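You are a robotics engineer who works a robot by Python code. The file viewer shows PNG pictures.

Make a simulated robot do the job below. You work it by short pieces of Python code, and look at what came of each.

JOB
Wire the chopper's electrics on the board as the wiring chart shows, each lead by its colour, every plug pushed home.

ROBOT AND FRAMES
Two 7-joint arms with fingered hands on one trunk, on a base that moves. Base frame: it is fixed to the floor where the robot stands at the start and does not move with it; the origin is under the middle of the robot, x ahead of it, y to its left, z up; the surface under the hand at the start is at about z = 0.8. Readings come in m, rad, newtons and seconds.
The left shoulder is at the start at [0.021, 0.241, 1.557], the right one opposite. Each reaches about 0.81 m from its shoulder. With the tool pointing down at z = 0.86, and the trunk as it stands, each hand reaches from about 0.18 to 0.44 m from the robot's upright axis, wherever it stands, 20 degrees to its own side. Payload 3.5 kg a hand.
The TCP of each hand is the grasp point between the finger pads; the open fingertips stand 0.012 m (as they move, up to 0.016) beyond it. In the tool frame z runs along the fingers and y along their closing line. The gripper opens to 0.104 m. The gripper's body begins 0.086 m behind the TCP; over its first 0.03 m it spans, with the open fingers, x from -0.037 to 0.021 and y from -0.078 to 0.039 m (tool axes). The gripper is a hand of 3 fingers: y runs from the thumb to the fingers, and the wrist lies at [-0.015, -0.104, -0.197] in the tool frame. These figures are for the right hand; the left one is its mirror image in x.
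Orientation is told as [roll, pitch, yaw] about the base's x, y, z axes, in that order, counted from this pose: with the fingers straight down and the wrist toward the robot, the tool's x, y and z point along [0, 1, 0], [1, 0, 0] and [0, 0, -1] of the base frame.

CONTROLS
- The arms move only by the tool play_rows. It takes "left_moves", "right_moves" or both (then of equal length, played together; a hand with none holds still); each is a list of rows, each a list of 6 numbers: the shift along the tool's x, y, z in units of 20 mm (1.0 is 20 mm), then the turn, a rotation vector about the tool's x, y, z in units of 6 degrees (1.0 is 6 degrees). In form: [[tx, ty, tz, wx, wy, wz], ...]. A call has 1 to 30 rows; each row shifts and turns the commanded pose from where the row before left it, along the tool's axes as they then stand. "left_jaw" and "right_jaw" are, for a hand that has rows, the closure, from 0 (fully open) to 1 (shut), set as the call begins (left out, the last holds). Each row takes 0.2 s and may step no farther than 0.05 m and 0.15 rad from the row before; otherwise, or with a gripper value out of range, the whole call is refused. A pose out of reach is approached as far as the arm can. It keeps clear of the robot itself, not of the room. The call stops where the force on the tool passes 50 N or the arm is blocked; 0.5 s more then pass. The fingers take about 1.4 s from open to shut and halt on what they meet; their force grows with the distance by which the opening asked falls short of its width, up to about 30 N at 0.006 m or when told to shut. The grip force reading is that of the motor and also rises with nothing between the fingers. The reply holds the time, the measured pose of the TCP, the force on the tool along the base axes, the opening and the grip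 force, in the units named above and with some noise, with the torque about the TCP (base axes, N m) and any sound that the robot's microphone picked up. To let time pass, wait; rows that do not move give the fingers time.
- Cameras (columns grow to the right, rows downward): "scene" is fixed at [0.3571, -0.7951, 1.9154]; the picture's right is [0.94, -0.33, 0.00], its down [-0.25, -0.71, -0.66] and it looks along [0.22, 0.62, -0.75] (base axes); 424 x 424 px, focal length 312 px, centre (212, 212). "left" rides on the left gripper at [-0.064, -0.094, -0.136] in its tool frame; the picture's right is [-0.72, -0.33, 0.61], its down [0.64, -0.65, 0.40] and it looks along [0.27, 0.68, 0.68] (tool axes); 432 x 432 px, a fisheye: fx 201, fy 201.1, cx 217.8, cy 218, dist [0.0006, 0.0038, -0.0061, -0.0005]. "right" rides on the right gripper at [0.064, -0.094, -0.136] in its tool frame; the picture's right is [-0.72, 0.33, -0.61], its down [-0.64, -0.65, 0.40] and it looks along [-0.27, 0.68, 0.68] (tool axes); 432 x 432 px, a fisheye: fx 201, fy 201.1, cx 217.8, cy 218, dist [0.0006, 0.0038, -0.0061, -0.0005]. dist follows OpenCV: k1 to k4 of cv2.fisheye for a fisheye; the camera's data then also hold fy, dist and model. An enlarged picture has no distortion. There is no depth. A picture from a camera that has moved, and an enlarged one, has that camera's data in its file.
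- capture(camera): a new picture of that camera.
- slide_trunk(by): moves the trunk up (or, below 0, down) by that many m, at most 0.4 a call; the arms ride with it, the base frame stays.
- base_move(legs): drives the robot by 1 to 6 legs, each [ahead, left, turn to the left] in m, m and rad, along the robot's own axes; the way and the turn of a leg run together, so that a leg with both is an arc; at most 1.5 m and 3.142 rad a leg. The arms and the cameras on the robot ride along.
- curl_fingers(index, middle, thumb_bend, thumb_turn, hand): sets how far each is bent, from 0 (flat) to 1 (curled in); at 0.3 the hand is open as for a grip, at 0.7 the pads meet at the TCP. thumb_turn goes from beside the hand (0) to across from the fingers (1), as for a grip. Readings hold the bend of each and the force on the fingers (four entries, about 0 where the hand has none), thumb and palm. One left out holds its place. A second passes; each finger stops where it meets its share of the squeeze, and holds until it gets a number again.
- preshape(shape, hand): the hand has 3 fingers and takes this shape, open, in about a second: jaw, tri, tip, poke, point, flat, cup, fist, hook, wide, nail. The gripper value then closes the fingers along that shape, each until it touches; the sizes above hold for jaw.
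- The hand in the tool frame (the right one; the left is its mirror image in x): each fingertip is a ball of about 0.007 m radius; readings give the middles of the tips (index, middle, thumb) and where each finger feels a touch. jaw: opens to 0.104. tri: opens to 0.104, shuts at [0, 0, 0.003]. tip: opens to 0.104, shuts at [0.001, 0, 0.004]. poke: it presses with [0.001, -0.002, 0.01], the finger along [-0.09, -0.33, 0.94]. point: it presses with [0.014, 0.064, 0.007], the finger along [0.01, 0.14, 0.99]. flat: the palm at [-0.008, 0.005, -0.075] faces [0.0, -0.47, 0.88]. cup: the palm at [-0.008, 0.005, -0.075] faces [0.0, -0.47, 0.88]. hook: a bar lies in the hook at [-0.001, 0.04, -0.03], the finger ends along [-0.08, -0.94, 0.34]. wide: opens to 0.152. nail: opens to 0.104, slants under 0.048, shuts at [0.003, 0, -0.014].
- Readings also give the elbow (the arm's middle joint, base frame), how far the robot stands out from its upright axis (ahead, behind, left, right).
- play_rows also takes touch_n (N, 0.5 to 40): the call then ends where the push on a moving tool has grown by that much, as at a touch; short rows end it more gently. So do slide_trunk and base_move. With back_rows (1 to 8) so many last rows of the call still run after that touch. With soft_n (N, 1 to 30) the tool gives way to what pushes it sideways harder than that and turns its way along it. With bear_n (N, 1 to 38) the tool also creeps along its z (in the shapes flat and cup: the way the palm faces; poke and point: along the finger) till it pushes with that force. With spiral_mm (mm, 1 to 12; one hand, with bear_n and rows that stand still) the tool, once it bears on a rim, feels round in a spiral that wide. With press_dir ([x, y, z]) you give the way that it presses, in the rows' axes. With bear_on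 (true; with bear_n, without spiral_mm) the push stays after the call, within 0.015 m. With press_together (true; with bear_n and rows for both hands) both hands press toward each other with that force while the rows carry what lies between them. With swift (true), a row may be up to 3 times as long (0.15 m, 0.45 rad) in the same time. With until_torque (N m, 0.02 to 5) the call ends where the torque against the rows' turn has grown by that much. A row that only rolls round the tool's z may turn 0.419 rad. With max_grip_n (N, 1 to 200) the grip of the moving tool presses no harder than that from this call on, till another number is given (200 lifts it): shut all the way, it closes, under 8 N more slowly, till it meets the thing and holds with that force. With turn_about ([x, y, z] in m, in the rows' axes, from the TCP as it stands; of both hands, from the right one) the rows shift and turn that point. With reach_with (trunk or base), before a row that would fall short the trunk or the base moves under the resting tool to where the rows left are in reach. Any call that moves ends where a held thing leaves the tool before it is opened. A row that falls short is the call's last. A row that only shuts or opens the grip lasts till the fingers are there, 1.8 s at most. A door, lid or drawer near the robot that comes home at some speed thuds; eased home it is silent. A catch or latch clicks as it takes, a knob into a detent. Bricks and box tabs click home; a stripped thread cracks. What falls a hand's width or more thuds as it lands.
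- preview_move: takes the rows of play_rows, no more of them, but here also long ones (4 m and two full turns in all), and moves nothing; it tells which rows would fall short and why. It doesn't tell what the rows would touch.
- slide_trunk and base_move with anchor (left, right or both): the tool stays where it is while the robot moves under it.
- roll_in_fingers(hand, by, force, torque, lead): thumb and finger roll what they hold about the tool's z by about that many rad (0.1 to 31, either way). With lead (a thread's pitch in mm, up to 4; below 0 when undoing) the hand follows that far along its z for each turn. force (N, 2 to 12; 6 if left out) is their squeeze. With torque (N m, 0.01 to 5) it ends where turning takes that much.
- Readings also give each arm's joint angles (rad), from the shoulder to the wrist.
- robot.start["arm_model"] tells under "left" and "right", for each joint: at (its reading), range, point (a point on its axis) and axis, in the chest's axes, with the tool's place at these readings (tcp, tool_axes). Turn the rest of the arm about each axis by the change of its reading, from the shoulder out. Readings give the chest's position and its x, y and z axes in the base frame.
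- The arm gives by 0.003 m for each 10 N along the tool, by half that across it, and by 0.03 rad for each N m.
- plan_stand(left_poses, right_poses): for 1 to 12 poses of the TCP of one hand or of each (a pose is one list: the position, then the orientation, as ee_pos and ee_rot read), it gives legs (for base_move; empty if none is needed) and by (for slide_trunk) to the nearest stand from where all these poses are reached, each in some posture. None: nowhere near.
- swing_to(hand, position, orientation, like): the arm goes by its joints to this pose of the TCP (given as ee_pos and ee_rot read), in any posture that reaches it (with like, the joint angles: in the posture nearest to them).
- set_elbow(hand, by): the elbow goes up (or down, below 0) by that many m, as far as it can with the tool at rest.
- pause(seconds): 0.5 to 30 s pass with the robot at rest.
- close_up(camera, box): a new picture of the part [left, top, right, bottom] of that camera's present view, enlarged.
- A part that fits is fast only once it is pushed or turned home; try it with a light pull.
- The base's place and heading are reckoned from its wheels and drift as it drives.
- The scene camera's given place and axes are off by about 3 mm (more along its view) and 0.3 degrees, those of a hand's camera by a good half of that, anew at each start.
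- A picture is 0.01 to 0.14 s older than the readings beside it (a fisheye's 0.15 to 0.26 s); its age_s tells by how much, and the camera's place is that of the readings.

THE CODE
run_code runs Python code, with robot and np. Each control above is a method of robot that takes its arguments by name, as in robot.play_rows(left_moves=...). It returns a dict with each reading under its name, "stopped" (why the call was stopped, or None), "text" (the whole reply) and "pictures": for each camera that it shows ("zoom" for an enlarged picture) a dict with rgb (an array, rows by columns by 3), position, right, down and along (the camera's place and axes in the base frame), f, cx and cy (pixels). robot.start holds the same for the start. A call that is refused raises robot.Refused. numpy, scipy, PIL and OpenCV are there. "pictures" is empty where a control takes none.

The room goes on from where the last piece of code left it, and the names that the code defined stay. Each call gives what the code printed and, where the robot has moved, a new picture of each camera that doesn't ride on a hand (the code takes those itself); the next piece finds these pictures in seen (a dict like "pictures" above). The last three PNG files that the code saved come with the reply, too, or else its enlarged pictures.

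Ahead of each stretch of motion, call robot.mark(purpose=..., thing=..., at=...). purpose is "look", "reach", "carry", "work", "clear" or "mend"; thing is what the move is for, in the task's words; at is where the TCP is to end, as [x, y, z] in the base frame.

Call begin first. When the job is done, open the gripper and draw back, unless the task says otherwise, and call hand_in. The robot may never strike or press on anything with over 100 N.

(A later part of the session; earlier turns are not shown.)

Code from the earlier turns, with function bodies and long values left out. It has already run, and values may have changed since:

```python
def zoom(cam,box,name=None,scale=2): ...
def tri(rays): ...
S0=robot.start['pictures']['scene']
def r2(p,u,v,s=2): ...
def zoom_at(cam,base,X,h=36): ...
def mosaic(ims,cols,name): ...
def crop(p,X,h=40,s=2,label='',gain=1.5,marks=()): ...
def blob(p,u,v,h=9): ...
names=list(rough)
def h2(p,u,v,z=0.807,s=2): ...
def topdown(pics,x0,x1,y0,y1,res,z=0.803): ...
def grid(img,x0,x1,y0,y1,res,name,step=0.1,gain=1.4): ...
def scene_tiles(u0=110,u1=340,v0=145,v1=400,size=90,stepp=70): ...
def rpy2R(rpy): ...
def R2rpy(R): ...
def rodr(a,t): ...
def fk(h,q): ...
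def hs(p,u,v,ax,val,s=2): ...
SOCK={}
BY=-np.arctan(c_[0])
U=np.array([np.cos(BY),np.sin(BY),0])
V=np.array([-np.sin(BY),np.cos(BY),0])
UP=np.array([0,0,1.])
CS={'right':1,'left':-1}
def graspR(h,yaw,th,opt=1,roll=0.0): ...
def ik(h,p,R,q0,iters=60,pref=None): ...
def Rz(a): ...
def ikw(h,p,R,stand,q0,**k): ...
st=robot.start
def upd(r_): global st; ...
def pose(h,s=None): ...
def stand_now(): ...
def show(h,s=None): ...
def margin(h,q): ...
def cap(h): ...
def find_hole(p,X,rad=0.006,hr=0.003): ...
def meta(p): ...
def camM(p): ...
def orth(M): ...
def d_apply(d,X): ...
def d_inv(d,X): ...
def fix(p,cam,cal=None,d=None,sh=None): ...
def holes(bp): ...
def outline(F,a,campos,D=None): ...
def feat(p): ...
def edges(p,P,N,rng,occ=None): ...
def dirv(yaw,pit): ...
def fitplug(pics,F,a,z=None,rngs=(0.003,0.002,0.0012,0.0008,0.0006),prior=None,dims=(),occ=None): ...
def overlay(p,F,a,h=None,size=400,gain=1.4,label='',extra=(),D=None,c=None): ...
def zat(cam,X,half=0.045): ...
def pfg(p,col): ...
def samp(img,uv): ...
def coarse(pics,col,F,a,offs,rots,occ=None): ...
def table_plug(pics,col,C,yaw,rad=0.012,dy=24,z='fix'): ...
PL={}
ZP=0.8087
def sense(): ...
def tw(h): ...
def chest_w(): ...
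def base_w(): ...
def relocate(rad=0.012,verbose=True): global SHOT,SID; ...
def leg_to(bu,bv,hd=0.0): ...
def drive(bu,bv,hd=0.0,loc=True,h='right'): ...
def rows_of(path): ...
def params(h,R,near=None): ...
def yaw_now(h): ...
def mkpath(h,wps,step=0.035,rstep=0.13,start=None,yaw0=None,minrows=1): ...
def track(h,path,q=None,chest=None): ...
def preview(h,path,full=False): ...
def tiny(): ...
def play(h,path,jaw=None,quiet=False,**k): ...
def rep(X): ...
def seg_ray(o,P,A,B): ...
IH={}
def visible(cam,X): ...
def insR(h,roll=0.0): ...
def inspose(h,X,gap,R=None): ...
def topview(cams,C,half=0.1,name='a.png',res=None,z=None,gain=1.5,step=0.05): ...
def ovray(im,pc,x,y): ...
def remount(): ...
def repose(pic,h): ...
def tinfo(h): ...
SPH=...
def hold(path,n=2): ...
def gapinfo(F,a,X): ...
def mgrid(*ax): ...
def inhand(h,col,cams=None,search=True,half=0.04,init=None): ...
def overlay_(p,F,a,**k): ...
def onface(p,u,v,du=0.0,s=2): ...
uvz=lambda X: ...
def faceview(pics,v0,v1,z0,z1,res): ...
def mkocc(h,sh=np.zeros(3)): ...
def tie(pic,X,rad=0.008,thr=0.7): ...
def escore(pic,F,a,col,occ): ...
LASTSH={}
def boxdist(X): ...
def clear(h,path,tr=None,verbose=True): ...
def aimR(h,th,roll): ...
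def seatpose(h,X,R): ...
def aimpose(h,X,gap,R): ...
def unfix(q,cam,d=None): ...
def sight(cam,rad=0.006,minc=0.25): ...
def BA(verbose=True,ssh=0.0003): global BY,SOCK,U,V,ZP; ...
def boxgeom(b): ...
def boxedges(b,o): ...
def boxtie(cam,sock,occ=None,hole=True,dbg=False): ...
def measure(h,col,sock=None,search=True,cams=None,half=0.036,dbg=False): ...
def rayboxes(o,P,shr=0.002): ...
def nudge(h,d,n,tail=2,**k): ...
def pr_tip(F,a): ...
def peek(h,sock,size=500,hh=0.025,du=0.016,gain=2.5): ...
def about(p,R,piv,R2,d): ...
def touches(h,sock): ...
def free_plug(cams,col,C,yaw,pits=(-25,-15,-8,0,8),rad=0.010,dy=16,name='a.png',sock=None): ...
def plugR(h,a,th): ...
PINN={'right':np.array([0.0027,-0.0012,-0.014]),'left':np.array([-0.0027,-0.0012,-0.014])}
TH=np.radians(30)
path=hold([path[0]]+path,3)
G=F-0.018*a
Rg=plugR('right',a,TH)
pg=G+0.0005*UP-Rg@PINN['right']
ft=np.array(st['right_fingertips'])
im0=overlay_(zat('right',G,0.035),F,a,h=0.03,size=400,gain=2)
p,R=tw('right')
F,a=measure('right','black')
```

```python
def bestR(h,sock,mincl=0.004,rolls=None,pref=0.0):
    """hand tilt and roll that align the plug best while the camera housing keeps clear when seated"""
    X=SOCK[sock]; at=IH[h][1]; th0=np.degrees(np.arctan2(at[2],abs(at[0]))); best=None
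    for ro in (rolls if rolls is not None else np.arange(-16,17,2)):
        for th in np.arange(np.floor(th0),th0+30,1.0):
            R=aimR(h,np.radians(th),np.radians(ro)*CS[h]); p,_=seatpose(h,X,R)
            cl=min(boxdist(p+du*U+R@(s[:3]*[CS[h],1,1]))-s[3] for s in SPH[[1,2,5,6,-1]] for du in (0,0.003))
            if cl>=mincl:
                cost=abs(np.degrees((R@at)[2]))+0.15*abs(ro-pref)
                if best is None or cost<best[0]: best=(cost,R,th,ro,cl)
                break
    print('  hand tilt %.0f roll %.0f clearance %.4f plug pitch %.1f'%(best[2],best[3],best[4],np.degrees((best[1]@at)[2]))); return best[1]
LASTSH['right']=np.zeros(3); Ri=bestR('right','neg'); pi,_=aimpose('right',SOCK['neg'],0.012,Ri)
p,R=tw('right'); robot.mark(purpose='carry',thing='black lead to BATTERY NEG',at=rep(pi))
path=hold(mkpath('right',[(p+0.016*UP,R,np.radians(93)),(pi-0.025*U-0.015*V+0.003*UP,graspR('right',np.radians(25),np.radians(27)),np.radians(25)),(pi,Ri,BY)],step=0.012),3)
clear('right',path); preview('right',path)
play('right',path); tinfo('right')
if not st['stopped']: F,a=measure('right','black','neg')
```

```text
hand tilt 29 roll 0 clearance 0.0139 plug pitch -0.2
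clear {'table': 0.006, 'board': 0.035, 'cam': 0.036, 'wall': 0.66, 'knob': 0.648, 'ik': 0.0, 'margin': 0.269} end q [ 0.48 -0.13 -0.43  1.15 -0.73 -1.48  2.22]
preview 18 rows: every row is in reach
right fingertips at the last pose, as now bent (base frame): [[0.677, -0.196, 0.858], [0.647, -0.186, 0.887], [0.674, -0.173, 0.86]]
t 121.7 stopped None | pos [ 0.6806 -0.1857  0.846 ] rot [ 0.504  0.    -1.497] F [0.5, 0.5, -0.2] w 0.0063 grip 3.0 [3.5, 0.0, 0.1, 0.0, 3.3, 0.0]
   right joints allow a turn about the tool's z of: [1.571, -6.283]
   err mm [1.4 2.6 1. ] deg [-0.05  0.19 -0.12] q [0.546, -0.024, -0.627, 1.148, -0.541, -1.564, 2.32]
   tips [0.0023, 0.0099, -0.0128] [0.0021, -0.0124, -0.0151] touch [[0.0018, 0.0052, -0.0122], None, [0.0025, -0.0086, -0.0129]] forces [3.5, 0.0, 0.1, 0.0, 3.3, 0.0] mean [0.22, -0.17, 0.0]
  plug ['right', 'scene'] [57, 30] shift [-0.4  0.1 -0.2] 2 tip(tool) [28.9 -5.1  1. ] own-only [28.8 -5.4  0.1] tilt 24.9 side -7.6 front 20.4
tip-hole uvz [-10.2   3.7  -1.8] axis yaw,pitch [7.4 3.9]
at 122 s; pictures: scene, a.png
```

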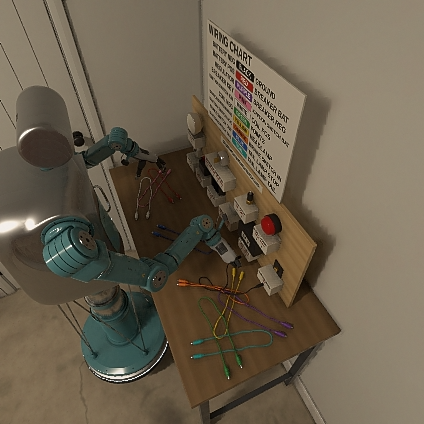

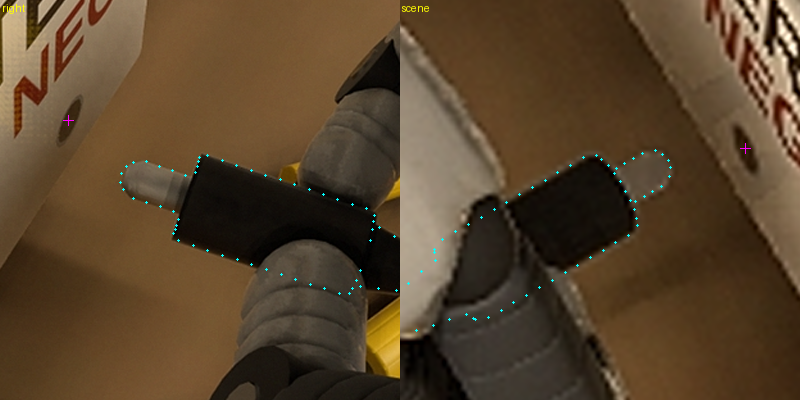

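```python
def approach(h,col,sock,gap=0.001,R=None,**k):
    Ri=bestR(h,sock,**k) if R is None else R; pi,_=aimpose(h,SOCK[sock],gap,Ri); a=Ri@IH[h][1]
    path=hold(mkpath(h,[(pi-0.003*a,Ri,BY),(pi,Ri,BY)],step=0.005,rstep=0.07),3); m=clear(h,path,verbose=False)
    if min(m['board'],m['cam'])<0.002 or m['ik']>0.002: print('NOT MOVED',m); return
    play(h,path); tinfo(h)
    return measure(h,col,sock,search=False)
F,a=approach('right','black','neg')
```

```text
hand tilt 27 roll -4 clearance 0.0043 plug pitch 1.6
t 123.4 stopped None | pos [ 0.6875 -0.1864  0.8481] rot [ 0.474 -0.062 -1.623] F [-0.6, 0.2, -0.6] w 0.0062 grip 3.6 [3.5, 0.0, 0.0, 0.0, 3.2, 0.0]
   right joints allow a turn about the tool's z of: [0.873, -6.283]
   err mm [-1.5 -0.3 -0.2] deg [ 0.41 -0.18  0.27] q [0.7, -0.077, -0.733, 0.899, -0.45, -1.649, 2.47]
   tips [0.0023, 0.0099, -0.0128] [0.0021, -0.0124, -0.0151] touch [[0.0027, 0.0048, -0.0122], None, [0.0019, -0.0078, -0.0128]] forces [3.5, 0.0, 0.0, 0.0, 3.2, 0.0] mean [0.2, 0.03, -0.49]
  plug ['right', 'scene'] [59, 28] shift [-0.1  0.7 -0.3] 1 tip(tool) [29.2 -4.8  0.7] own-only [29.2 -5.3  0.1] tilt 24.0 side -6.9 front 20.5
tip-hole uvz [-2.2  0.1  0.2] axis yaw,pitch [-0.4  2.7]
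at 123 s; pictures: scene, a.png
```

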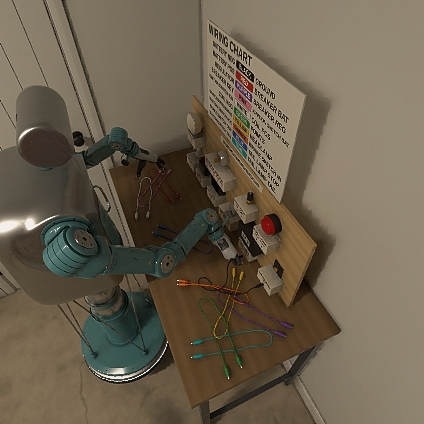

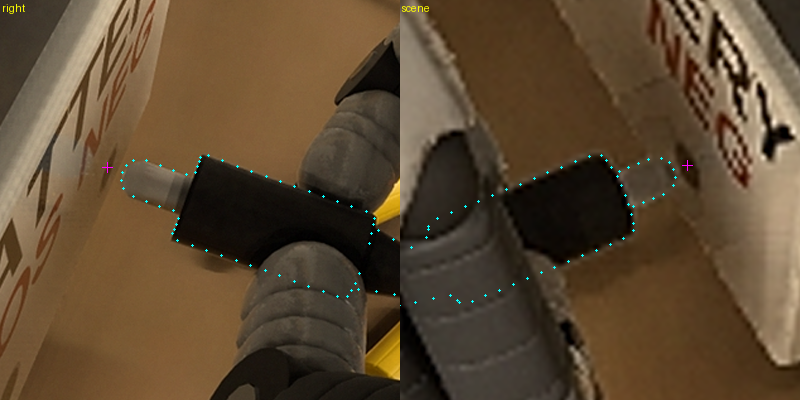

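```python
def press(h,sock,force=12,grip=14,n=8):
    p,R=tw(h); pd=[float(x) for x in R.T@U]
    upd(robot.play_rows(**{h+'_moves':[[0]*6]*n,h+'_jaw':1.0},bear_n=force,press_dir=pd,soft_n=1.0,max_grip_n=grip)); sense(); show(h); tinfo(h)
    ims=[peek(h,sock,hh=0.028,du=0.018,size=400),overlay_(zat('scene',SOCK[sock]-0.02*U),SOCK[sock],U,h=0.03,size=400,gain=2)]; touches(h,sock); mosaic(ims,2,'a.png')
robot.mark(purpose='work',thing='black plug into BATTERY NEG',at=rep(tw('right')[0]+0.012*U))
press('right','neg')
```

```text
t 125.2 stopped None | pos [ 0.6974 -0.1866  0.847 ] rot [ 0.469 -0.066 -1.625] F [-9.0, -0.7, 0.1] w 0.0058 grip 14.7 [14.2, 0.1, 0.0, 0.1, 13.0, 0.0]
   right joints allow a turn about the tool's z of: [0.524, -4.538]
   tips [0.003, 0.0093, -0.0124] [-0.0002, -0.0126, -0.0153] touch [[0.0013, 0.0042, -0.0109], None, [0.0035, -0.008, -0.011]] forces [14.2, 0.1, 0.0, 0.1, 13.0, 0.0] mean [-6.04, -0.3, -0.29]
   pinch uvz [-23.8  -0.3   0.6] shift [0.  0.5 0.5]
   touch uvz [[-23.3, -6.4, -1.7], [-19.8, 5.5, -1.4]] F uvz [-6.   0.2 -0.3] torque [0.0, -0.12, 0.04]
at 125 s; pictures: scene, a.png
```

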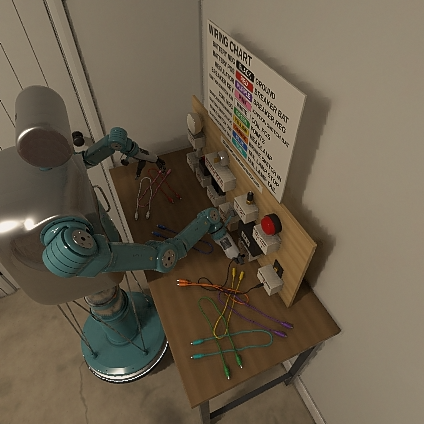

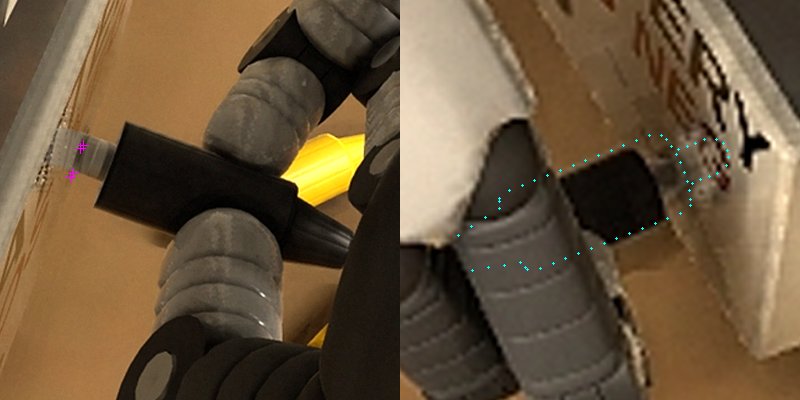

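```python
press('right','neg',force=18,grip=22,n=4)
```

```text
t 126.4 stopped None | pos [ 0.7033 -0.1852  0.8471] rot [ 0.472 -0.066 -1.625] F [-8.7, -0.9, -1.4] w 0.0054 grip 22.1 [22.0, 0.0, 0.1, 0.1, 19.7, 0.0]
   right joints allow a turn about the tool's z of: [0.349, -4.363] / heard: snap
   tips [0.0039, 0.0088, -0.0132] [0.0001, -0.0115, -0.0169] touch [[0.0033, 0.0043, -0.0112], None, [0.002, -0.0086, -0.0112]] forces [22.0, 0.0, 0.1, 0.1, 19.7, 0.0] mean [-11.44, -0.79, -0.62]
   pinch uvz [-19.1   0.7   1.4] shift [ 0.6  0.3 -0.1]
   touch uvz [[-17.0, -5.5, -1.1], [-16.4, 7.4, -2.5]] F uvz [-11.5   0.1  -0.6] torque [0.03, -0.07, 0.04]
at 126 s; pictures: scene, a.png
```

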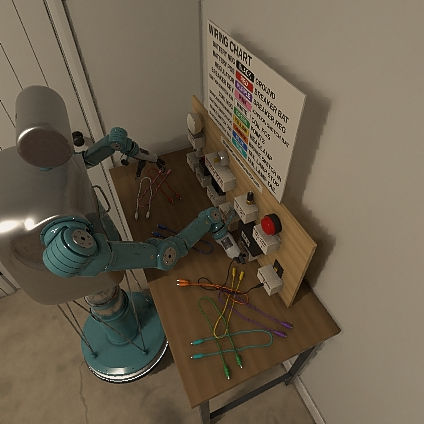

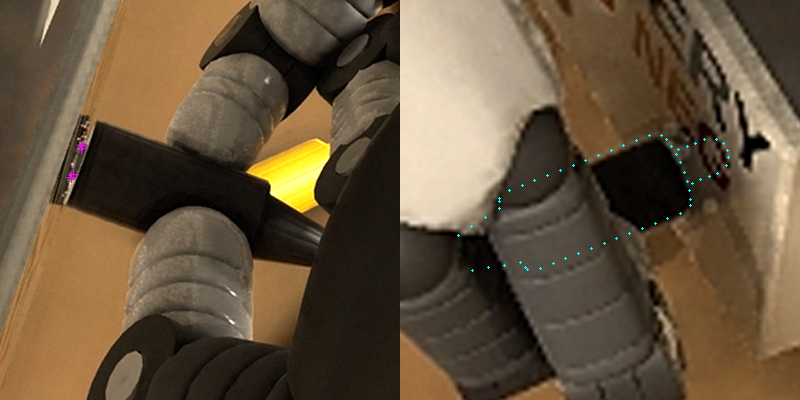

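```python
SEATED={'ground':'black','neg':'black'}
def fingerpts(h,open_=0.0):
    c=np.array([CS[h],1,1]); A=lambda *x: np.array(x,float)*c*1e-3; o=open_*500
    caps=[(A(3,11.5+o,-13.5),A(-1,31+o,-13),0.0075),(A(-1,31+o,-13),A(1,46+o,-35),0.008),(A(2,-14.5-o,-15.5),A(2,-32-o,-25),0.0092),(A(2,-32-o,-25),A(2,-38-o,-58),0.011),(A(-11,6,-32),A(-11,34,-32),0.008)]
    return np.array([np.r_[a_+(b_-a_)*t,r_] for a_,b_,r_ in caps for t in np.linspace(0,1,5)])
def plugdist(P,skip=None):
    d=np.full(len(P),9.0)
    for n in SEATED:
        if n==skip: continue
        e=P-SOCK[n]; s=-(e@U); rad=np.hypot(e@V,e[:,2])
        for s0,s1,r_ in ((0,0.026,0.0062),(0.026,0.036,0.004),(0.036,0.045,0.0023)):
            d=np.minimum(d,np.hypot(np.maximum(np.maximum(s0-s,s-s1),0),np.maximum(rad-r_,0)))
    return d
def bestR(h,sock,mincl=0.004,rolls=None,pref=0.0,verbose=True,minplug=0.003):
    X=SOCK[sock]; at=IH[h][1]; th0=np.degrees(np.arctan2(at[2],abs(at[0]))); best=None; FP=fingerpts(h); SP=SPH*[CS[h],1,1,1]
    for ro in (rolls if rolls is not None else np.arange(-40,41,2)):
        for th in np.arange(np.floor(th0),max(th0+5,40),1.0):
            R=aimR(h,np.radians(th),np.radians(ro)*CS[h]); p,_=seatpose(h,X,R)
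            cp=min((plugdist(p+du*U+FP[:,:3]@R.T,sock)-FP[:,3]).min() for du in (0,-0.01))
            if cp<minplug: break
            cl=min(boxdist(p+0.003*U+R@s[:3])-s[3] for s in SP[[1,2,5,6,-1]])
            if cl>=mincl:
                cost=abs(np.degrees((R@at)[2]))+0.15*abs(ro-pref)
                if best is None or cost<best[0]: best=(cost,R,th,ro,cl,cp)
                break
    if verbose: print('  %s: hand tilt %.0f roll %.0f clearance %.4f to plugs %.4f plug pitch %.1f'%(sock,best[2],best[3],best[4],min(best[5],1),np.degrees((best[1]@at)[2])))
    return best[1]
def nominalIH(h,th=28):
    at=np.array([CS[h]*np.cos(np.radians(th)),0,np.sin(np.radians(th))]); IH[h]=(PINN[h]+[0,0,0.001]+0.019*at,at)
def chest_for(bu,bv,hd):
    c,Rc=chest_w(); x,y,h0=base_w(); Rd=Rz(BY+hd-h0); return bu*U+bv*V+Rd@(c-[x,y,0]),Rd@Rc
QS={'right':[np.array([0.5,0.0,-0.4,1.2,-0.6,-1.5,2.1]),np.array([0.45,0.65,-0.8,1.5,0.4,-0.8,0.7]),np.array([0.75,0.65,-1.2,1.25,1.6,-1.65,-1.5])]}
QS['left']=[q*[1,1,1,1,1,1,1] for q in QS['right']]
def reachq(h,p,R,yaw,chest):
    y=np.degrees(yaw-BY)*CS[h]; q0=QS[h][0 if y<45 else 1 if y<150 else 2]; c,Rc=chest
    q,e,P=ik(h,Rc.T@(p-c),Rc.T@R,q0,iters=40); mg=margin(h,q); mg[3]=min(mg[3],(q[3]-0.35)/2)
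    return mg.min()-30*e,q,P@Rc.T+c
def stands(tasks,bvs,hds=(0,),bus=(0.115,),top=6):
    out=[]
    for bu in bus:
        for bv in bvs:
            for hd in hds:
                ch=chest_for(bu,bv,hd); r_=[reachq(h,p,R,yw,ch) for h,p,R,yw in tasks]
                out.append((min(x[0] for x in r_),bu,round(bv,3),hd,np.round([x[0] for x in r_],2).tolist(),[np.round(uvz(x[2][3]),2).tolist() for x in r_]))
    out.sort(key=lambda x:-x[0])
    for o in out[:top]: print('  ',o[1:])
    return out
def picktask(h,F,a,yaw=None,th=None):
    yw=np.arctan2(a[1],a[0]) if yaw is None else yaw; R=graspR(h,yw,(th or TH)+np.arcsin(a[2])); return h,F-0.018*a-R@PINN[h],R,yw
def instask(h,sock):
    R=bestR(h,sock); return h,seatpose(h,SOCK[sock],R)[0],R,BY
nominalIH('left')
for nm in ('rd1','rd2'):
    F,a=PL[nm]; PL[nm]=free_plug(('scene',),'red',(F-0.013*a)[:2],np.arctan2(a[1],a[0]),pits=(0,),rad=0.005,dy=4,name=None)
T=[picktask('left',*PL['rd1']),picktask('left',*PL['rd2']),instask('left','bbat'),instask('left','pos')]
_=stands(T[:3],np.arange(-0.35,-0.05,0.05),hds=(0,-0.15,0.15)); print(); _=stands(T,np.arange(-0.4,-0.1,0.05),hds=(0,-0.15,-0.3,0.15))
print(st['left_joint angles']); tiny()
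```

```text
plug red ['scene'] 0.58 [0.97] F [0.5637 0.2648 0.8061] yaw -74.3 pitch 3.9 rear z 0.8043
plug red ['scene'] 0.52 [0.98] F [0.5207 0.2539 0.8061] yaw -75.3 pitch 4.4 rear z 0.8041
  bbat: hand tilt 28 roll 0 clearance 0.0095 to plugs 0.1133 plug pitch -0.0
  pos: hand tilt 28 roll 16 clearance 0.0062 to plugs 0.0033 plug pitch 0.0
   (0.115, np.float64(-0.2), -0.15, [0.34, 0.42, 0.29], [[0.31, 0.28, 1.18], [0.27, 0.3, 1.19], [0.34, -0.04, 1.04]])
   (0.115, np.float64(-0.15), -0.15, [0.44, 0.51, 0.2], [[0.3, 0.34, 1.18], [0.26, 0.35, 1.18], [0.35, -0.02, 1.06]])
   (0.115, np.float64(-0.2), 0, [0.28, 0.38, 0.18], [[0.23, 0.25, 1.1], [0.19, 0.26, 1.1], [0.34, -0.04, 1.07]])
   (0.115, np.float64(-0.25), -0.15, [0.18, 0.29, 0.38], [[0.32, 0.22, 1.16], [0.29, 0.24, 1.18], [0.32, -0.06, 1.03]])
   (0.115, np.float64(-0.1), -0.15, [0.52, 0.58, 0.08], [[0.28, 0.38, 1.16], [0.23, 0.39, 1.15], [0.37, -0.01, 1.09]])
   (0.115, np.float64(-0.25), 0, [0.08, 0.24, 0.28], [[0.27, 0.19, 1.1], [0.21, 0.21, 1.1], [0.32, -0.06, 1.05]])

   (0.115, np.float64(-0.2), -0.3, [0.36, 0.43, 0.37, 0.22], [[0.31, 0.28, 1.18], [0.28, 0.29, 1.19], [0.34, -0.04, 1.02], [0.35, -0.09, 1.04]])
   (0.115, np.float64(-0.25), -0.3, [0.21, 0.31, 0.43, 0.29], [[0.32, 0.22, 1.17], [0.29, 0.23, 1.18], [0.32, -0.05, 1.01], [0.34, -0.11, 1.03]])
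   (0.115, np.float64(-0.25), -0.15, [0.18, 0.29, 0.38, 0.22], [[0.32, 0.22, 1.16], [0.29, 0.24, 1.18], [0.32, -0.06, 1.03], [0.34, -0.11, 1.05]])
   (0.115, np.float64(-0.15), -0.3, [0.47, 0.53, 0.29, 0.14], [[0.3, 0.33, 1.18], [0.25, 0.34, 1.18], [0.35, -0.02, 1.03], [0.37, -0.07, 1.07]])
   (0.115, np.float64(-0.2), -0.15, [0.34, 0.42, 0.29, 0.13], [[0.31, 0.28, 1.18], [0.27, 0.3, 1.19], [0.34, -0.04, 1.04], [0.35, -0.09, 1.07]])
   (0.115, np.float64(-0.25), 0, [0.08, 0.24, 0.28, 0.11], [[0.27, 0.19, 1.1], [0.21, 0.21, 1.1], [0.32, -0.06, 1.05], [0.34, -0.11, 1.08]])
[-0.005, 0.628, 0.005, 2.51, 0.497, -1.73, 0.501]
at 126 s; pictures: t.png
```

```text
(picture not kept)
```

```python
def handcaps(h,ft=None):
    c=np.array([CS[h],1,1]); A=lambda *x: np.array(x)*c*1e-3
    ft=np.array([A(3,9.5,-13.5),A(0,0,0),A(2.5,-13,-15)]) if ft is None else ft
    i0=ft[0]+A(0,2.5,0); i1=ft[0]+A(-3,21,2); t0=ft[2]+A(0,-2,-1); t1=ft[2]+A(0,-19,-11)
    return [(i0,i1,0.0076),(i1,A(1,46,-35),0.009),(A(1,46,-35),A(8,28,-75),0.011),(A(-11,5,-36),A(-11,32,-35),0.009),(A(-11,32,-35),A(-18,22,-78),0.011),
          (t0,t1,0.0088),(t1,A(2,-38,-58),0.0115),(A(2,-38,-58),A(0,-35,-95),0.016),(A(8,22,-85),A(0,-30,-120),0.017),(A(-20,18,-88),A(-20,-30,-120),0.018),(A(-12,-50,-125),A(-15,-104,-197),0.04),(A(69,-106,-148),A(69,-106,-149),0.013),(A(66,-104,-148),A(20,-70,-150),0.005)]
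def mkocc(h,sh=np.zeros(3),pose_=None):
    p,R=pose_ or tw(h); p=p+sh
    caps=[(p+R@a_,p+R@b_,r_) for a_,b_,r_ in handcaps(h,None if pose_ else np.array(st[h+'_fingertips']))]
    def occ(pic,P):
        m=np.zeros(len(P),bool)
        for a_,b_,r_ in caps:
            if np.linalg.norm(pic['position']-a_)>0.03 : m|=seg_ray(pic['position'],P,a_,b_)<r_
        return m
    return occ
Sf=fix(S0,'scene'); keep=dict(IH); LASTSH['left']=np.zeros(3)
for n in names:
    o=[]
    for h in ('right','left'):
        nominalIH(h,26)
        for ro in (-25,0,15):
            R=aimR(h,np.radians(27),np.radians(ro)*CS[h]); p,_=aimpose(h,SOCK[n],0.008,R); F=p+R@IH[h][0]
            P,N,T=outline(F,R@IH[h][1],Sf['position']); o.append(int((~mkocc(h,pose_=(p,R))(Sf,P)&~rayboxes(Sf['position'],P,0)).sum()))
    print(n,o)
IH.update(keep); tiny()
```

```text
head [32, 32, 34, 32, 31, 34]
points [32, 33, 35, 37, 32, 33]
cneg [30, 33, 35, 38, 32, 32]
cpos [30, 33, 34, 38, 32, 31]
ihead [28, 32, 34, 35, 30, 32]
iign [27, 32, 33, 35, 30, 32]
ibat [27, 32, 33, 35, 30, 32]
iacc [27, 31, 32, 35, 30, 30]
itail [27, 30, 32, 36, 30, 30]
reg [30, 34, 34, 38, 32, 31]
breg [29, 34, 33, 37, 33, 29]
bkey [29, 34, 32, 37, 33, 29]
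bbat [29, 34, 32, 37, 33, 30]
pos [29, 33, 32, 37, 11, 29]
neg [29, 32, 31, 37, 19, 29]
bin [26, 30, 29, 36, 29, 28]
bout [26, 30, 28, 36, 28, 27]
stop [26, 28, 27, 33, 1, 27]
ground [30, 30, 33, 34, 31, 30]
tail [26, 29, 26, 34, 5, 27]
at 126 s; pictures: t.png
```

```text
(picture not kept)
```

```python
def pull(h,sock,force=3.0):
    p0=tw(h)[0]; R=tw(h)[1]; robot.mark(purpose='work',thing='light pull on the plug',at=rep(p0-0.002*U))
    upd(robot.play_rows(**{h+'_moves':[[0]*6]*4,h+'_jaw':1.0},bear_n=force,press_dir=[float(x) for x in -R.T@U],max_grip_n=8)); sense()
    print('  pull: F',np.round(np.array(st[h+'_ft_force'])@U,1),np.round(np.array(st[h+'_mean force'])@U,1),'moved mm',np.round((tw(h)[0]-p0)@U*1e3,1),[l_ for l_ in st['text'].split('\n') if 'heard' in l_],st['stopped'])
def seated(sock,col,cams=('scene',)):
    """gap between barrel and face, from the pictures"""
    X=SOCK[sock]; ims=[]; out=[]
    for c in cams:
        if not visible(c,X): continue
        pc=zat(c,X-0.015*U,0.035)
        if c!='scene': pc['position']=pc['position']+boxtie(c,sock,mkocc(c),hole=False)[0]
        gs=np.arange(-0.002,0.008,0.0005); sc=[escore(pc,X-g*U,U,col,lambda p_,P_:((P_-X)@U>-0.003)) for g in gs]
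        out.append((c,round(gs[np.argmax(sc)]*1e3,1),round(max(sc)))); ims.append(overlay_(pc,X,U,h=0.028,size=300,gain=1.8,label=sock))
    print('  gap mm',sock,out); return ims
def letgo(h,wps,step=0.025):
    p,R=tw(h); up=R@np.array([-CS[h]*0.0,0,-1.0]); up=up-(up@U)*U; up/=np.linalg.norm(up)
    path=[(p,R)]+mkpath(h,[(p+0.022*up-0.008*U,R,BY)]+wps,step=step); return path
pull('right','neg'); p,R=tw('right')
pk=np.array([0.56,-0.20,0.955]); robot.mark(purpose='clear',thing='black lead',at=rep(pk))
path=letgo('right',[(pk,graspR('right',np.radians(35),np.radians(20)),np.radians(35))]); clear('right',path)
play('right',path,jaw=0.78)
robot.mark(purpose='reach',thing='red lead',at=rep(T[1][1]))
upd(robot.base_move(legs=[leg_to(0.115,-0.21,-0.28)])); show('left')
upd(robot.preshape(shape='nail',hand='left')); relocate()
mosaic(seated('neg','black')+seated('ground','black'),2,'a.png')
pz=zoom('scene',[150,200,320,370],'b.png')
```

```text
pull: F 5.9 1.4 moved mm -1.7 [] None
clear {'table': 0.055, 'board': 0.013, 'cam': -0.001, 'wall': 0.634, 'knob': 0.622, 'ik': 0.0, 'margin': 0.237} end q [ 0.08 -0.05 -0.37  2.15 -0.62 -1.68  1.27]
t 132.0 stopped None | pos [ 0.5579 -0.199   0.9555] rot [ 0.352 -0.008 -0.953] F [0.4, 0.1, 0.2] w 0.0233 grip 0.0 [0.0, 0.0, 0.0, 0.0, 0.0, 0.0]
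   right joints allow a turn about the tool's z of: [0.349, -2.094]
   err mm [-4.1  1.4 -0.5] deg [-0.15 -0.27  0.19] q [0.405, 0.447, -0.82, 2.162, -0.18, -1.936, 1.871]
Traceback (most recent call last):
  File "code76", line 23, in <module>
    robot.mark(purpose='reach',thing='red lead',at=rep(T[1][1]))
                                                       ~~~~^^^
IndexError: invalid index to scalar variable.
at 132 s; pictures: scene
```

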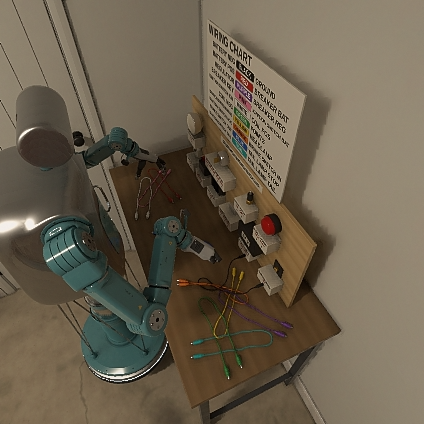

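```python
def letgo(h,wps,step=0.025):
    p,R=tw(h); up=R@np.array([0,0,-1.0]); up=up-(up@U)*U; up/=np.linalg.norm(up)
    return [(p,R)]+mkpath(h,[(p+0.004*up-0.008*U,R,BY),(p+0.022*up-0.024*U,R,BY)]+wps,step=step)
def safe(h,path,lim=0.002,**k):
    m=clear(h,path); rows=rows_of(path)
    if len(rows)>30: rows=rows_of(path[:-1:2]+[path[-1]])
    t=robot.preview_move(**{h+'_moves':rows})['text']
    m0=clear(h,path[:1]*2,verbose=False)
    bad=[k_ for k_ in ('board','cam','wall','knob') if m[k_]<min(lim,m0[k_]-0.001)]
    if bad or 'every row is in reach' not in t: raise RuntimeError('path refused by my check: %s %s'%(bad,t[:500]))
    play(h,path,**k)
mosaic(seated('neg','black')+seated('ground','black'),2,'a.png')
tk=picktask('left',*PL['rd2']); robot.mark(purpose='reach',thing='red lead',at=rep(tk[1]))
upd(robot.base_move(legs=[leg_to(0.115,-0.21,-0.28)])); show('left')
upd(robot.preshape(shape='nail',hand='left')); relocate()
pz=zoom('scene',[120,150,320,350],'b.png')
```

```text
gap mm neg [('scene', np.float64(3.0), 45)]
  gap mm ground [('scene', np.float64(0.0), 54)]
t 133.7 stopped None | pos [0.5271 0.0014 1.005 ] rot [-0.001  0.062 -0.197] F [0.2, 0.6, -0.2] w 0.1038 grip 0.0 [0.0, 0.1, 0.0, 0.1, 0.0, 0.1]
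stand 2 drift [-1.5  2.2  6.5] holes [11, 0] res mm 0.33 1.13 base [ 0.133 -0.208 -0.194]
at 135 s; pictures: scene, a.png, b.png
```

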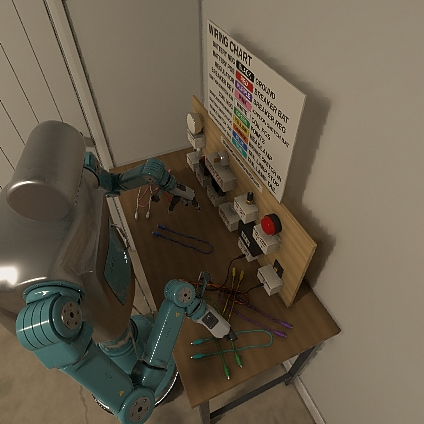

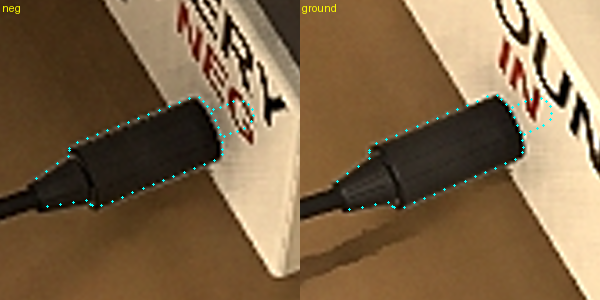

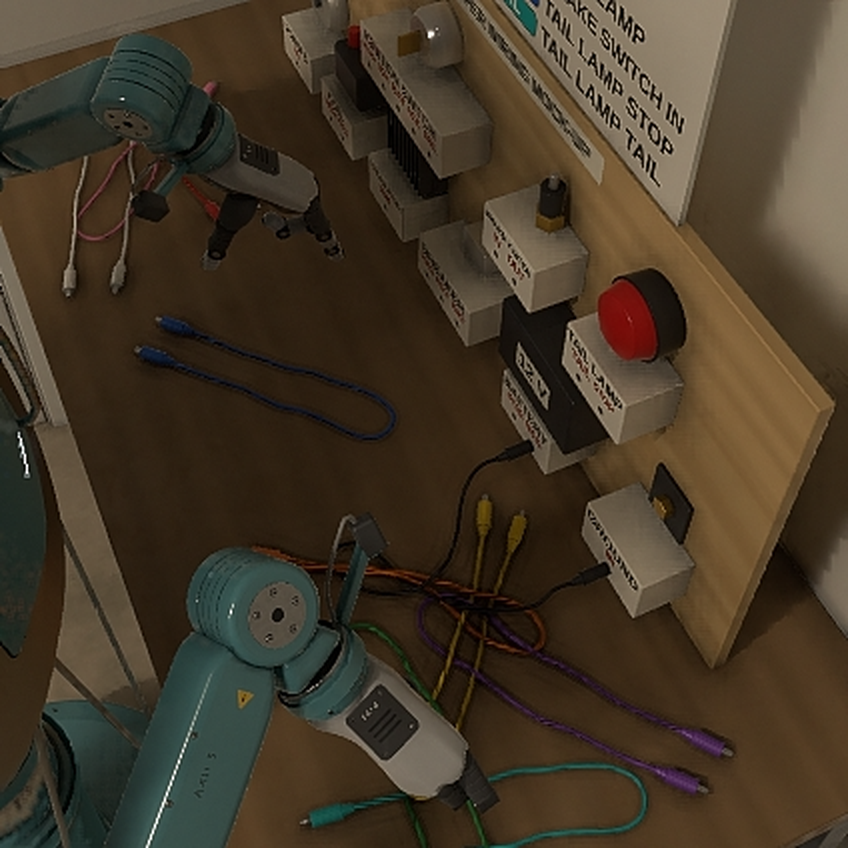

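```python
def seated(sock,col,cams=('scene',)):
    X=SOCK[sock]; ims=[]; out=[]
    for c in cams:
        if not visible(c,X): continue
        pc=zat(c,X-0.015*U,0.035)
        if c!='scene': pc['position']=pc['position']+boxtie(c,sock,mkocc(c),hole=False)[0]
        gs=np.arange(-0.002,0.008,0.0005); sc=[escore(pc,X-g*U,U,col,lambda p_,P_:((P_-X+g*U)@U>-0.002)) for g in gs]
        out.append((c,float(round(gs[np.argmax(sc)]*1e3,1)),round(max(sc)))); ims.append(overlay_(pc,X,U,h=0.028,size=300,gain=1.8,label=sock))
    print('  gap mm',sock,out); return ims
seated('neg','black'); seated('ground','black')
h='left'; F,a=PL['rd1']; a=dirv(np.arctan2(a[1],a[0]),0); F=np.r_[F[:2],ZP]; PL['rd1']=(F,a); _,pg,Rg,yaw=picktask(h,F,a)
path=hold(mkpath(h,[(pg+[0,-0.01,0.07],Rg,yaw),(pg+[0,0,0.02],Rg,yaw)]),3)
safe(h,path,jaw=0.79); tinfo(h)
p,R=tw(h); c=p+R@np.array([0,-0.015,-0.025]); pcs=[zat(cm,c,0.05) for cm in ('scene','left')]
mk=[p+R@x for cp in handcaps(h,np.array(st[h+'_fingertips']))[:7] for x in cp[:2]]
ims=[overlay_(pc,F,a,c=c,h=0.05,size=700,extra=mk,gain=2) for pc in pcs]; mosaic(ims,2,'a.png')
```

```text
gap mm neg [('scene', 0.0, 48)]
  gap mm ground [('scene', -0.5, 52)]
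clear {'table': 0.017, 'board': 0.064, 'cam': 0.214, 'wall': 0.202, 'knob': 0.16, 'ik': 0.014, 'margin': 0.03} end q [-0.17  0.52  0.71  1.2   1.31 -0.99 -0.45]
t 137.8 stopped None | pos [0.5644 0.2746 0.8137] rot [-0.522  0.001  0.264] F [0.3, 0.0, 0.4] w 0.0219 grip 0.0 [0.0, 0.0, 0.0, 0.0, 0.0, 0.1]
   left joints allow a turn about the tool's z of: [0.698, -2.443]
   err mm [-0.8  0.2  0.8] deg [ 0.09  0.15 -0.1 ] q [-0.14, 0.494, 0.749, 1.208, 1.262, -1.028, -0.463]
   tips [-0.002, 0.0181, -0.0145] [-0.0023, -0.018, -0.0161] touch None forces [0.0, 0.0, 0.0, 0.0, 0.0, 0.1] mean [0.18, -0.09, -0.32]
at 138 s; pictures: scene, a.png
```

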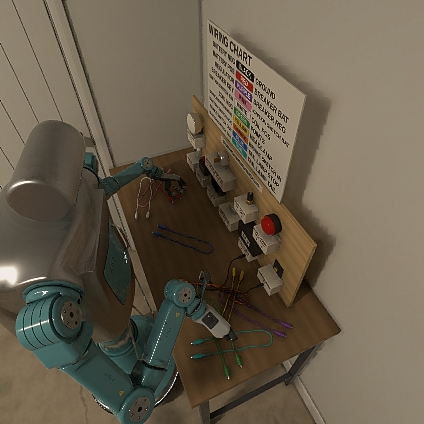

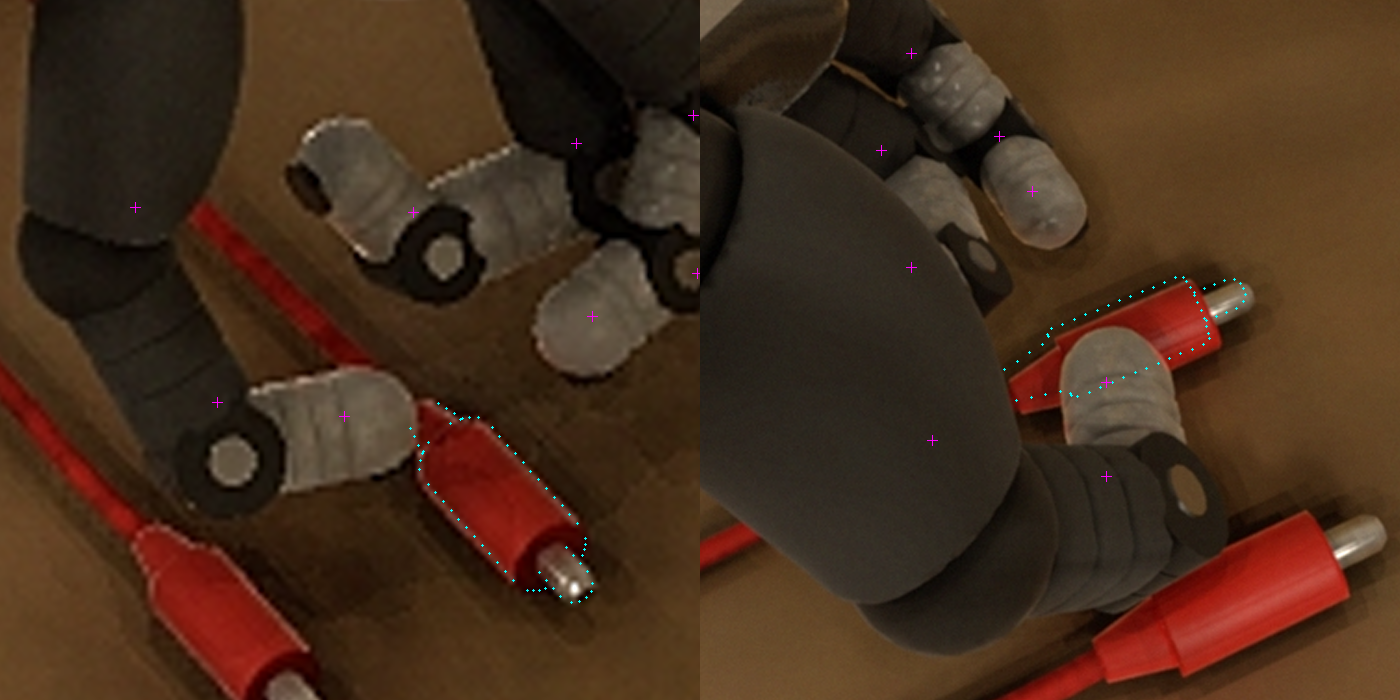

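```python
for nm,s_,r_ in (('thumb IP',(231,459),(488,490)),('mid DIP',(446,257),(283,256)),('thumb ball',(362,420),(416,380)),('idx ball',(585,325),(340,200))):
    X_,e=tri([ovray(ims[0],pcs[0],*s_),ovray(ims[1],pcs[1],*r_)]); print(nm,np.round(R.T@(X_-p)*1e3,1),np.round(e[0]*1e3,2))
F1,a1=free_plug(('left',),'red',(F-0.013*a)[:2],yaw,pits=(0,),rad=0.004,dy=4,name=None)
F2,a2=free_plug(('left',),'red',(PL['rd2'][0]-0.013*a)[:2],yaw,pits=(0,),rad=0.004,dy=4,name=None)
print((F2-F1)@a1,(F2-F1)@np.cross(UP,a1)); tiny()
```

```text
thumb IP [ -8.9 -40.9 -20.7] 0.72
mid DIP [  2.4   3.7 -30.1] 0.79
thumb ball [ -2.9 -18.7 -15.4] 0.79
idx ball [ -2.3  18.9 -13.8] 0.12
plug red ['left'] 0.65 [0.83] F [0.5625 0.2633 0.8061] yaw -72.5 pitch -0.1 rear z 0.8061
plug red ['left'] 0.82 [0.81] F [0.5197 0.2521 0.8061] yaw -72.7 pitch -0.2 rear z 0.8062
-0.0021897592657650544 -0.04416708209657841
at 138 s; pictures: t.png
```

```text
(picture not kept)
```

```python
def handcaps(h,ft=None):
    c=np.array([CS[h],1,1]); A=lambda *x: np.array(x)*c*1e-3
    ft=np.array([A(3,9.5,-13.5),A(0,0,0),A(2.5,-13,-15)]) if ft is None else ft
    i0=ft[0]+A(0,1.5,0); i1=ft[0]+A(-3,21,1); t0=ft[2]+A(0,-1,0); t1=ft[2]+A(0,-23,-5)
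    return [(i0,i1,0.0076),(i1,A(1,46,-35),0.009),(A(1,46,-35),A(8,28,-75),0.011),(A(-11,5,-33),A(-11,32,-33),0.009),(A(-11,32,-35),A(-18,22,-78),0.011),
          (t0,t1,0.0085),(t1,A(2,-46,-52),0.0105),(A(2,-46,-52),A(0,-40,-95),0.016),(A(8,22,-85),A(0,-30,-120),0.017),(A(-20,18,-88),A(-20,-30,-120),0.018),(A(-12,-50,-125),A(-15,-104,-197),0.04),(A(69,-106,-148),A(69,-106,-149),0.013),(A(66,-104,-148),A(20,-70,-150),0.005)]
def fingerpts(h,open_=0.0):
    c=np.array([CS[h],1,1]); A=lambda *x: np.array(x,float)*c*1e-3; o=open_*500
    caps=[(A(3,11+o,-13.5),A(-1,31+o,-13),0.0075),(A(-1,31+o,-13),A(1,46+o,-35),0.008),(A(2,-14-o,-15.3),A(2,-36.5-o,-20),0.0083),(A(2,-36.5-o,-20),A(2,-46-o,-52),0.0105),(A(-11,6,-32),A(-11,34,-32),0.008)]
    return np.array([np.r_[a_+(b_-a_)*t,r_] for a_,b_,r_ in caps for t in np.linspace(0,1,5)])
def grasp(h,col,F,a,yaw,off=0.0,front=0.018,ztip=0.8065,th=None):
    """off: shift of the hand toward the finger side"""
    R=graspR(h,yaw,th or TH); ft=np.array(st[h+'_fingertips']); pin=(ft[0]+ft[2])/2; pin[1]=PINN[h][1]
    G=F-front*a; G=np.r_[G[:2],ztip]; pg=G-R@pin+off*R[:,1]; p0=tw(h)[0]
    wps=[(np.r_[pg[:2],max(pg[2]+0.013,min(p0[2],pg[2]+0.016))],R,yaw),(pg,R,yaw)]
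    play(h,hold(mkpath(h,wps,step=0.006),1),quiet=True); p,R=tw(h)
    print('  down: err',np.round((p-pg)*1e3,1),'F',st[h+'_ft_force'],st[h+'_finger forces'],'tips z',[round(float((p+R@np.array(t))[2]),4) for t in st[h+'_fingertips']][::2])
    upd(robot.play_rows(**{h+'_moves':[[0]*6]*4,h+'_jaw':1.0},max_grip_n=5,bear_n=3,press_dir=[float(x) for x in R.T@(-UP)])); sense(); tinfo(h)
    p,R=tw(h); print('  closed: w',st[h+'_gripper_width'],'tips z',[round(float((p+R@np.array(t))[2]),4) for t in st[h+'_fingertips']][::2])
    Ft=R.T@(F-p); Ft[1]=PINN[h][1]; IH[h]=(Ft,R.T@a); return measure(h,col,cams=())
F,a=grasp('left','red',F1,a1,np.arctan2(a1[1],a1[0]),off=0.007)
```

```text
down: err [-0.2 -0.4  0.8] F [-1.4, -0.7, 5.8] [1.6, 0.0, 0.0, 0.0, 4.6, 0.0] tips z [0.8067, 0.8076]
   tips [-0.0026, 0.009, -0.0145] [-0.003, -0.013, -0.0163] touch [[-0.0004, 0.0079, -0.012], None, [-0.0016, -0.0091, -0.0144]] forces [5.0, 0.1, 0.0, 0.0, 3.4, 0.1] mean [-0.33, -0.02, 3.52]
  closed: w 0.01 tips z [0.8074, 0.809]
  plug ['left'] [75] shift [0. 0. 0.] 0 tip(tool) [-24.3  -2.9  -0.5] own-only [-24.2  -2.9  -0.5] tilt 30.9 side 0.7 front 15.5
at 141 s; pictures: scene, a.png
```

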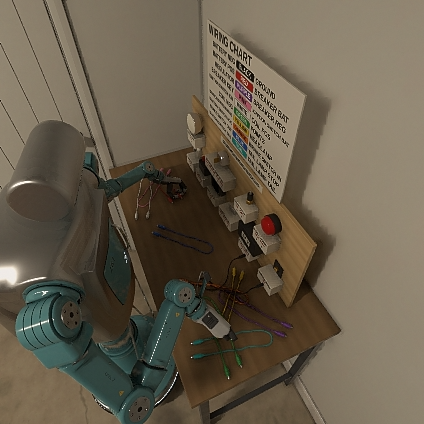

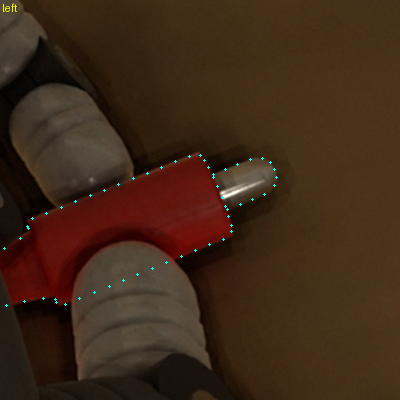

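```python
def carry(h,col,sock,mids=(),gap=0.012,step=0.025,lift=0.02,thing='',rstep=0.14,yaw0=None,drop=3):
    LASTSH[h]=np.zeros(3); Ft,at=IH[h]
    Ri=bestR(h,sock); pi,_=aimpose(h,SOCK[sock],gap,Ri); p,R=tw(h); y0=yaw_now(h) if yaw0 is None else yaw0
    robot.mark(purpose='carry',thing='%s lead to %s'%(col,LABEL[sock]),at=rep(pi))
    wps=([(p+lift*UP,R,y0)] if lift else [])+list(mids)+[(pi-0.022*U+0.003*UP,Ri,BY),(pi,Ri,BY)]
    safe(h,hold(mkpath(h,wps,step=step,rstep=rstep,yaw0=y0),3)); tinfo(h)
    if not st['stopped']: return measure(h,col,sock)
LABEL=dict(head='HEADLAMP',points='POINTS',cneg='COIL NEG',cpos='COIL POS',ihead='IGNITION SWITCH HEAD',iign='IGNITION SWITCH IGN',ibat='IGNITION SWITCH BAT',iacc='IGNITION SWITCH ACC',itail='IGNITION SWITCH TAIL',reg='REGULATOR',breg='BREAKER REG',bkey='BREAKER KEY',bbat='BREAKER BAT',pos='BATTERY POS',neg='BATTERY NEG',bin='BRAKE SWITCH IN',bout='BRAKE SWITCH OUT',stop='TAIL LAMP STOP',tail='TAIL LAMP TAIL',ground='GROUND')
def W(u,v,z): return u*U+v*V+z*UP
def mid(h,u,v,z,yw,th=None): return (W(u,v,z),graspR(h,np.radians(yw),th or TH),np.radians(yw))
r_=carry('left','red','bbat',mids=[mid('left',0.60,0.08,0.855,-40)])
pz=zoom('scene',[120,150,280,310],'b.png')
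```

```text
bbat: hand tilt 30 roll 0 clearance 0.0112 to plugs 0.1074 plug pitch -0.9
clear {'table': -0.002, 'board': 0.032, 'cam': 0.035, 'wall': 0.208, 'knob': 0.231, 'ik': 0.0, 'margin': 0.278} end q [ 0.27 -0.1  -0.15  1.44 -0.86 -1.52  2.15]
Traceback (most recent call last):
  File "code81", line 12, in <module>
    r_=carry('left','red','bbat',mids=[mid('left',0.60,0.08,0.855,-40)])
  File "code81", line 7, in carry
    safe(h,hold(mkpath(h,wps,step=step,rstep=rstep,yaw0=y0),3)); tinfo(h)
    ~~~~^^^^^^^^^^^^^^^^^^^^^^^^^^^^^^^^^^^^^^^^^^^^^^^^^^^^^^^
  File "code77", line 11, in safe
    if bad or 'every row is in reach' not in t: raise RuntimeError('path refused by my check: %s %s'%(bad,t[:500]))
                                                ^^^^^^^^^^^^^^^^^^^^^^^^^^^^^^^^^^^^^^^^^^^^^^^^^^^^^^^^^^^^^^^^^^^
RuntimeError: path refused by my check: [] left hand would fall short: row 12 (row 12: the arm would meet the robot's body; short by 0.02 m and 0.105 rad; another posture of the arm reaches the last pose; with reach_with the robot looks for a place from which the rows are in reach)
left fingertips at the last pose, as now bent (base frame): [[0.664, -0.013, 0.86], [0.636, -0.029, 0.886], [0.664, -0.037, 0.861]]
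at 141 s; pictures: scene
```

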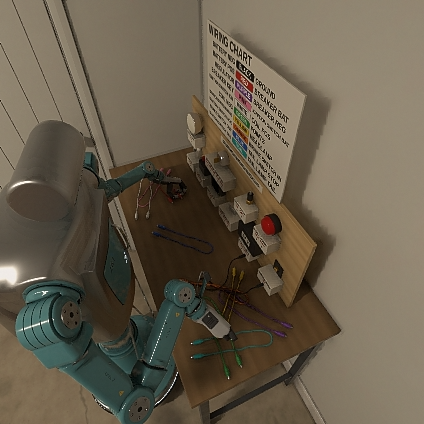

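```python
def pv(h,path):
    rows=rows_of(path)
    if len(rows)>30: rows=rows_of(path[:-1:2]+[path[-1]])
    return robot.preview_move(**{h+'_moves':rows})['text'].split('\n')[0][:260]
h='left'; Ri=bestR(h,'bbat'); pi,_=aimpose(h,SOCK['bbat'],0.012,Ri); p,R=tw(h); y0=yaw_now(h)
for m_ in ([mid(h,0.63,0.08,0.855,-40)],[mid(h,0.63,0.08,0.855,-20)],[mid(h,0.63,0.03,0.855,-55)],[mid(h,0.60,0.1,0.855,-10)],[]):
    path=mkpath(h,[(p+0.02*UP,R,y0)]+m_+[(pi-0.022*U+0.003*UP,Ri,BY),(pi,Ri,BY)],step=0.025,rstep=0.14,yaw0=y0); print(len(path),pv(h,path))
tiny()
```

```text
bbat: hand tilt 30 roll 0 clearance 0.0112 to plugs 0.1074 plug pitch -0.9
17 left hand would fall short: row 13 (row 13: the arm would meet the robot's body; short by 0.02 m and 0.105 rad; another posture of the arm reaches the last pose; with reach_with the robot looks for a place from which the rows are in reach)
17 left hand would fall short: row 12 (row 12: the arm would meet the robot's body; short by 0.013 m and 0.035 rad; another posture of the arm reaches the last pose; with reach_with the robot looks for a place from which the rows are in reach)
20 every row is in reach
20 every row is in reach
17 left hand would fall short: row 10 (row 10: the arm would meet the robot's body; short by 0.018 m and 0.087 rad; another posture of the arm reaches the last pose; with reach_with the robot looks for a place from which the rows are in reach)
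at 141 s; pictures: scene, t.png
```

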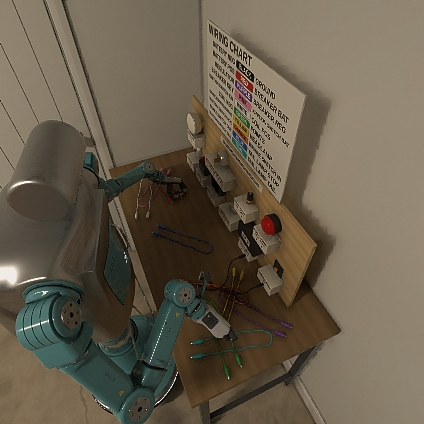

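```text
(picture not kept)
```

```python
def planned(h,wps,step,rstep,yaw0=None,pre=0,tail=3):
    for k in (1,0.85,0.72,0.6,0.5):
        path=mkpath(h,wps,step=step*k,rstep=rstep*max(k,0.7),yaw0=yaw0); t=pv(h,path)
        if 'every row' in t: return hold([path[0]]*pre+path,tail)
    raise RuntimeError(t)
def safe(h,path,lim=0.002,**k):
    m=clear(h,path); m0=clear(h,path[:1]*2,verbose=False)
    bad=[k_ for k_ in ('board','cam','wall','knob') if m[k_]<min(lim,m0[k_]-0.001)]
    if bad: raise RuntimeError('path refused by my check: %s'%bad)
    play(h,path,**k)
def carry(h,col,sock,mids=(),gap=0.012,step=0.025,lift=0.02,rstep=0.14,yaw0=None,**kw):
    LASTSH[h]=np.zeros(3)
    Ri=bestR(h,sock,**kw); pi,_=aimpose(h,SOCK[sock],gap,Ri); p,R=tw(h); y0=yaw_now(h) if yaw0 is None else yaw0
    wps=([(p+lift*UP,R,y0)] if lift else [])+list(mids)+[(pi-0.022*U+0.003*UP,Ri,BY),(pi,Ri,BY)]
    path=planned(h,wps,step,rstep,y0)
    robot.mark(purpose='carry',thing='%s lead to %s'%(col,LABEL[sock]),at=rep(pi))
    safe(h,path); tinfo(h)
    if not st['stopped']: return measure(h,col,sock)
r_=carry('left','red','bbat',mids=[mid('left',0.625,0.05,0.855,-48)])
pz=zoom('scene',[120,150,280,310],'b.png')
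```

```text
bbat: hand tilt 30 roll 0 clearance 0.0112 to plugs 0.1074 plug pitch -0.9
clear {'table': -0.002, 'board': 0.032, 'cam': 0.035, 'wall': 0.208, 'knob': 0.23, 'ik': 0.0, 'margin': 0.286} end q [ 0.27 -0.1  -0.15  1.44 -0.86 -1.52  2.15]
t 146.3 stopped None | pos [ 0.6691 -0.023   0.8471] rot [-0.517  0.001  1.632] F [0.9, -0.5, -0.6] w 0.0067 grip 3.4 [3.0, 0.0, 0.1, 0.0, 2.7, 0.0]
   left joints allow a turn about the tool's z of: [6.283, -1.571]
   err mm [-1.7  0.2  0.6] deg [0.04 0.36 0.27] q [0.29, -0.021, -0.258, 1.447, -0.764, -1.593, 2.215]
   tips [-0.0024, 0.0086, -0.0137] [-0.0025, -0.0147, -0.0151] touch [[-0.0027, 0.0046, -0.0132], None, [-0.0018, -0.0075, -0.0116]] forces [3.0, 0.0, 0.1, 0.0, 2.7, 0.0] mean [-0.18, 0.4, -0.21]
  plug ['left'] [71] shift [-0.5  1.6 -0.2] 3 tip(tool) [-25.1  -4.7  -1.1] own-only [-23.7  -2.6   1.6] tilt 25.1 side -1.7 front 15.8
tip-hole uvz [-13.6   0.2   1.3] axis yaw,pitch [-2.1  4.5]
at 146 s; pictures: scene, a.png, b.png
```

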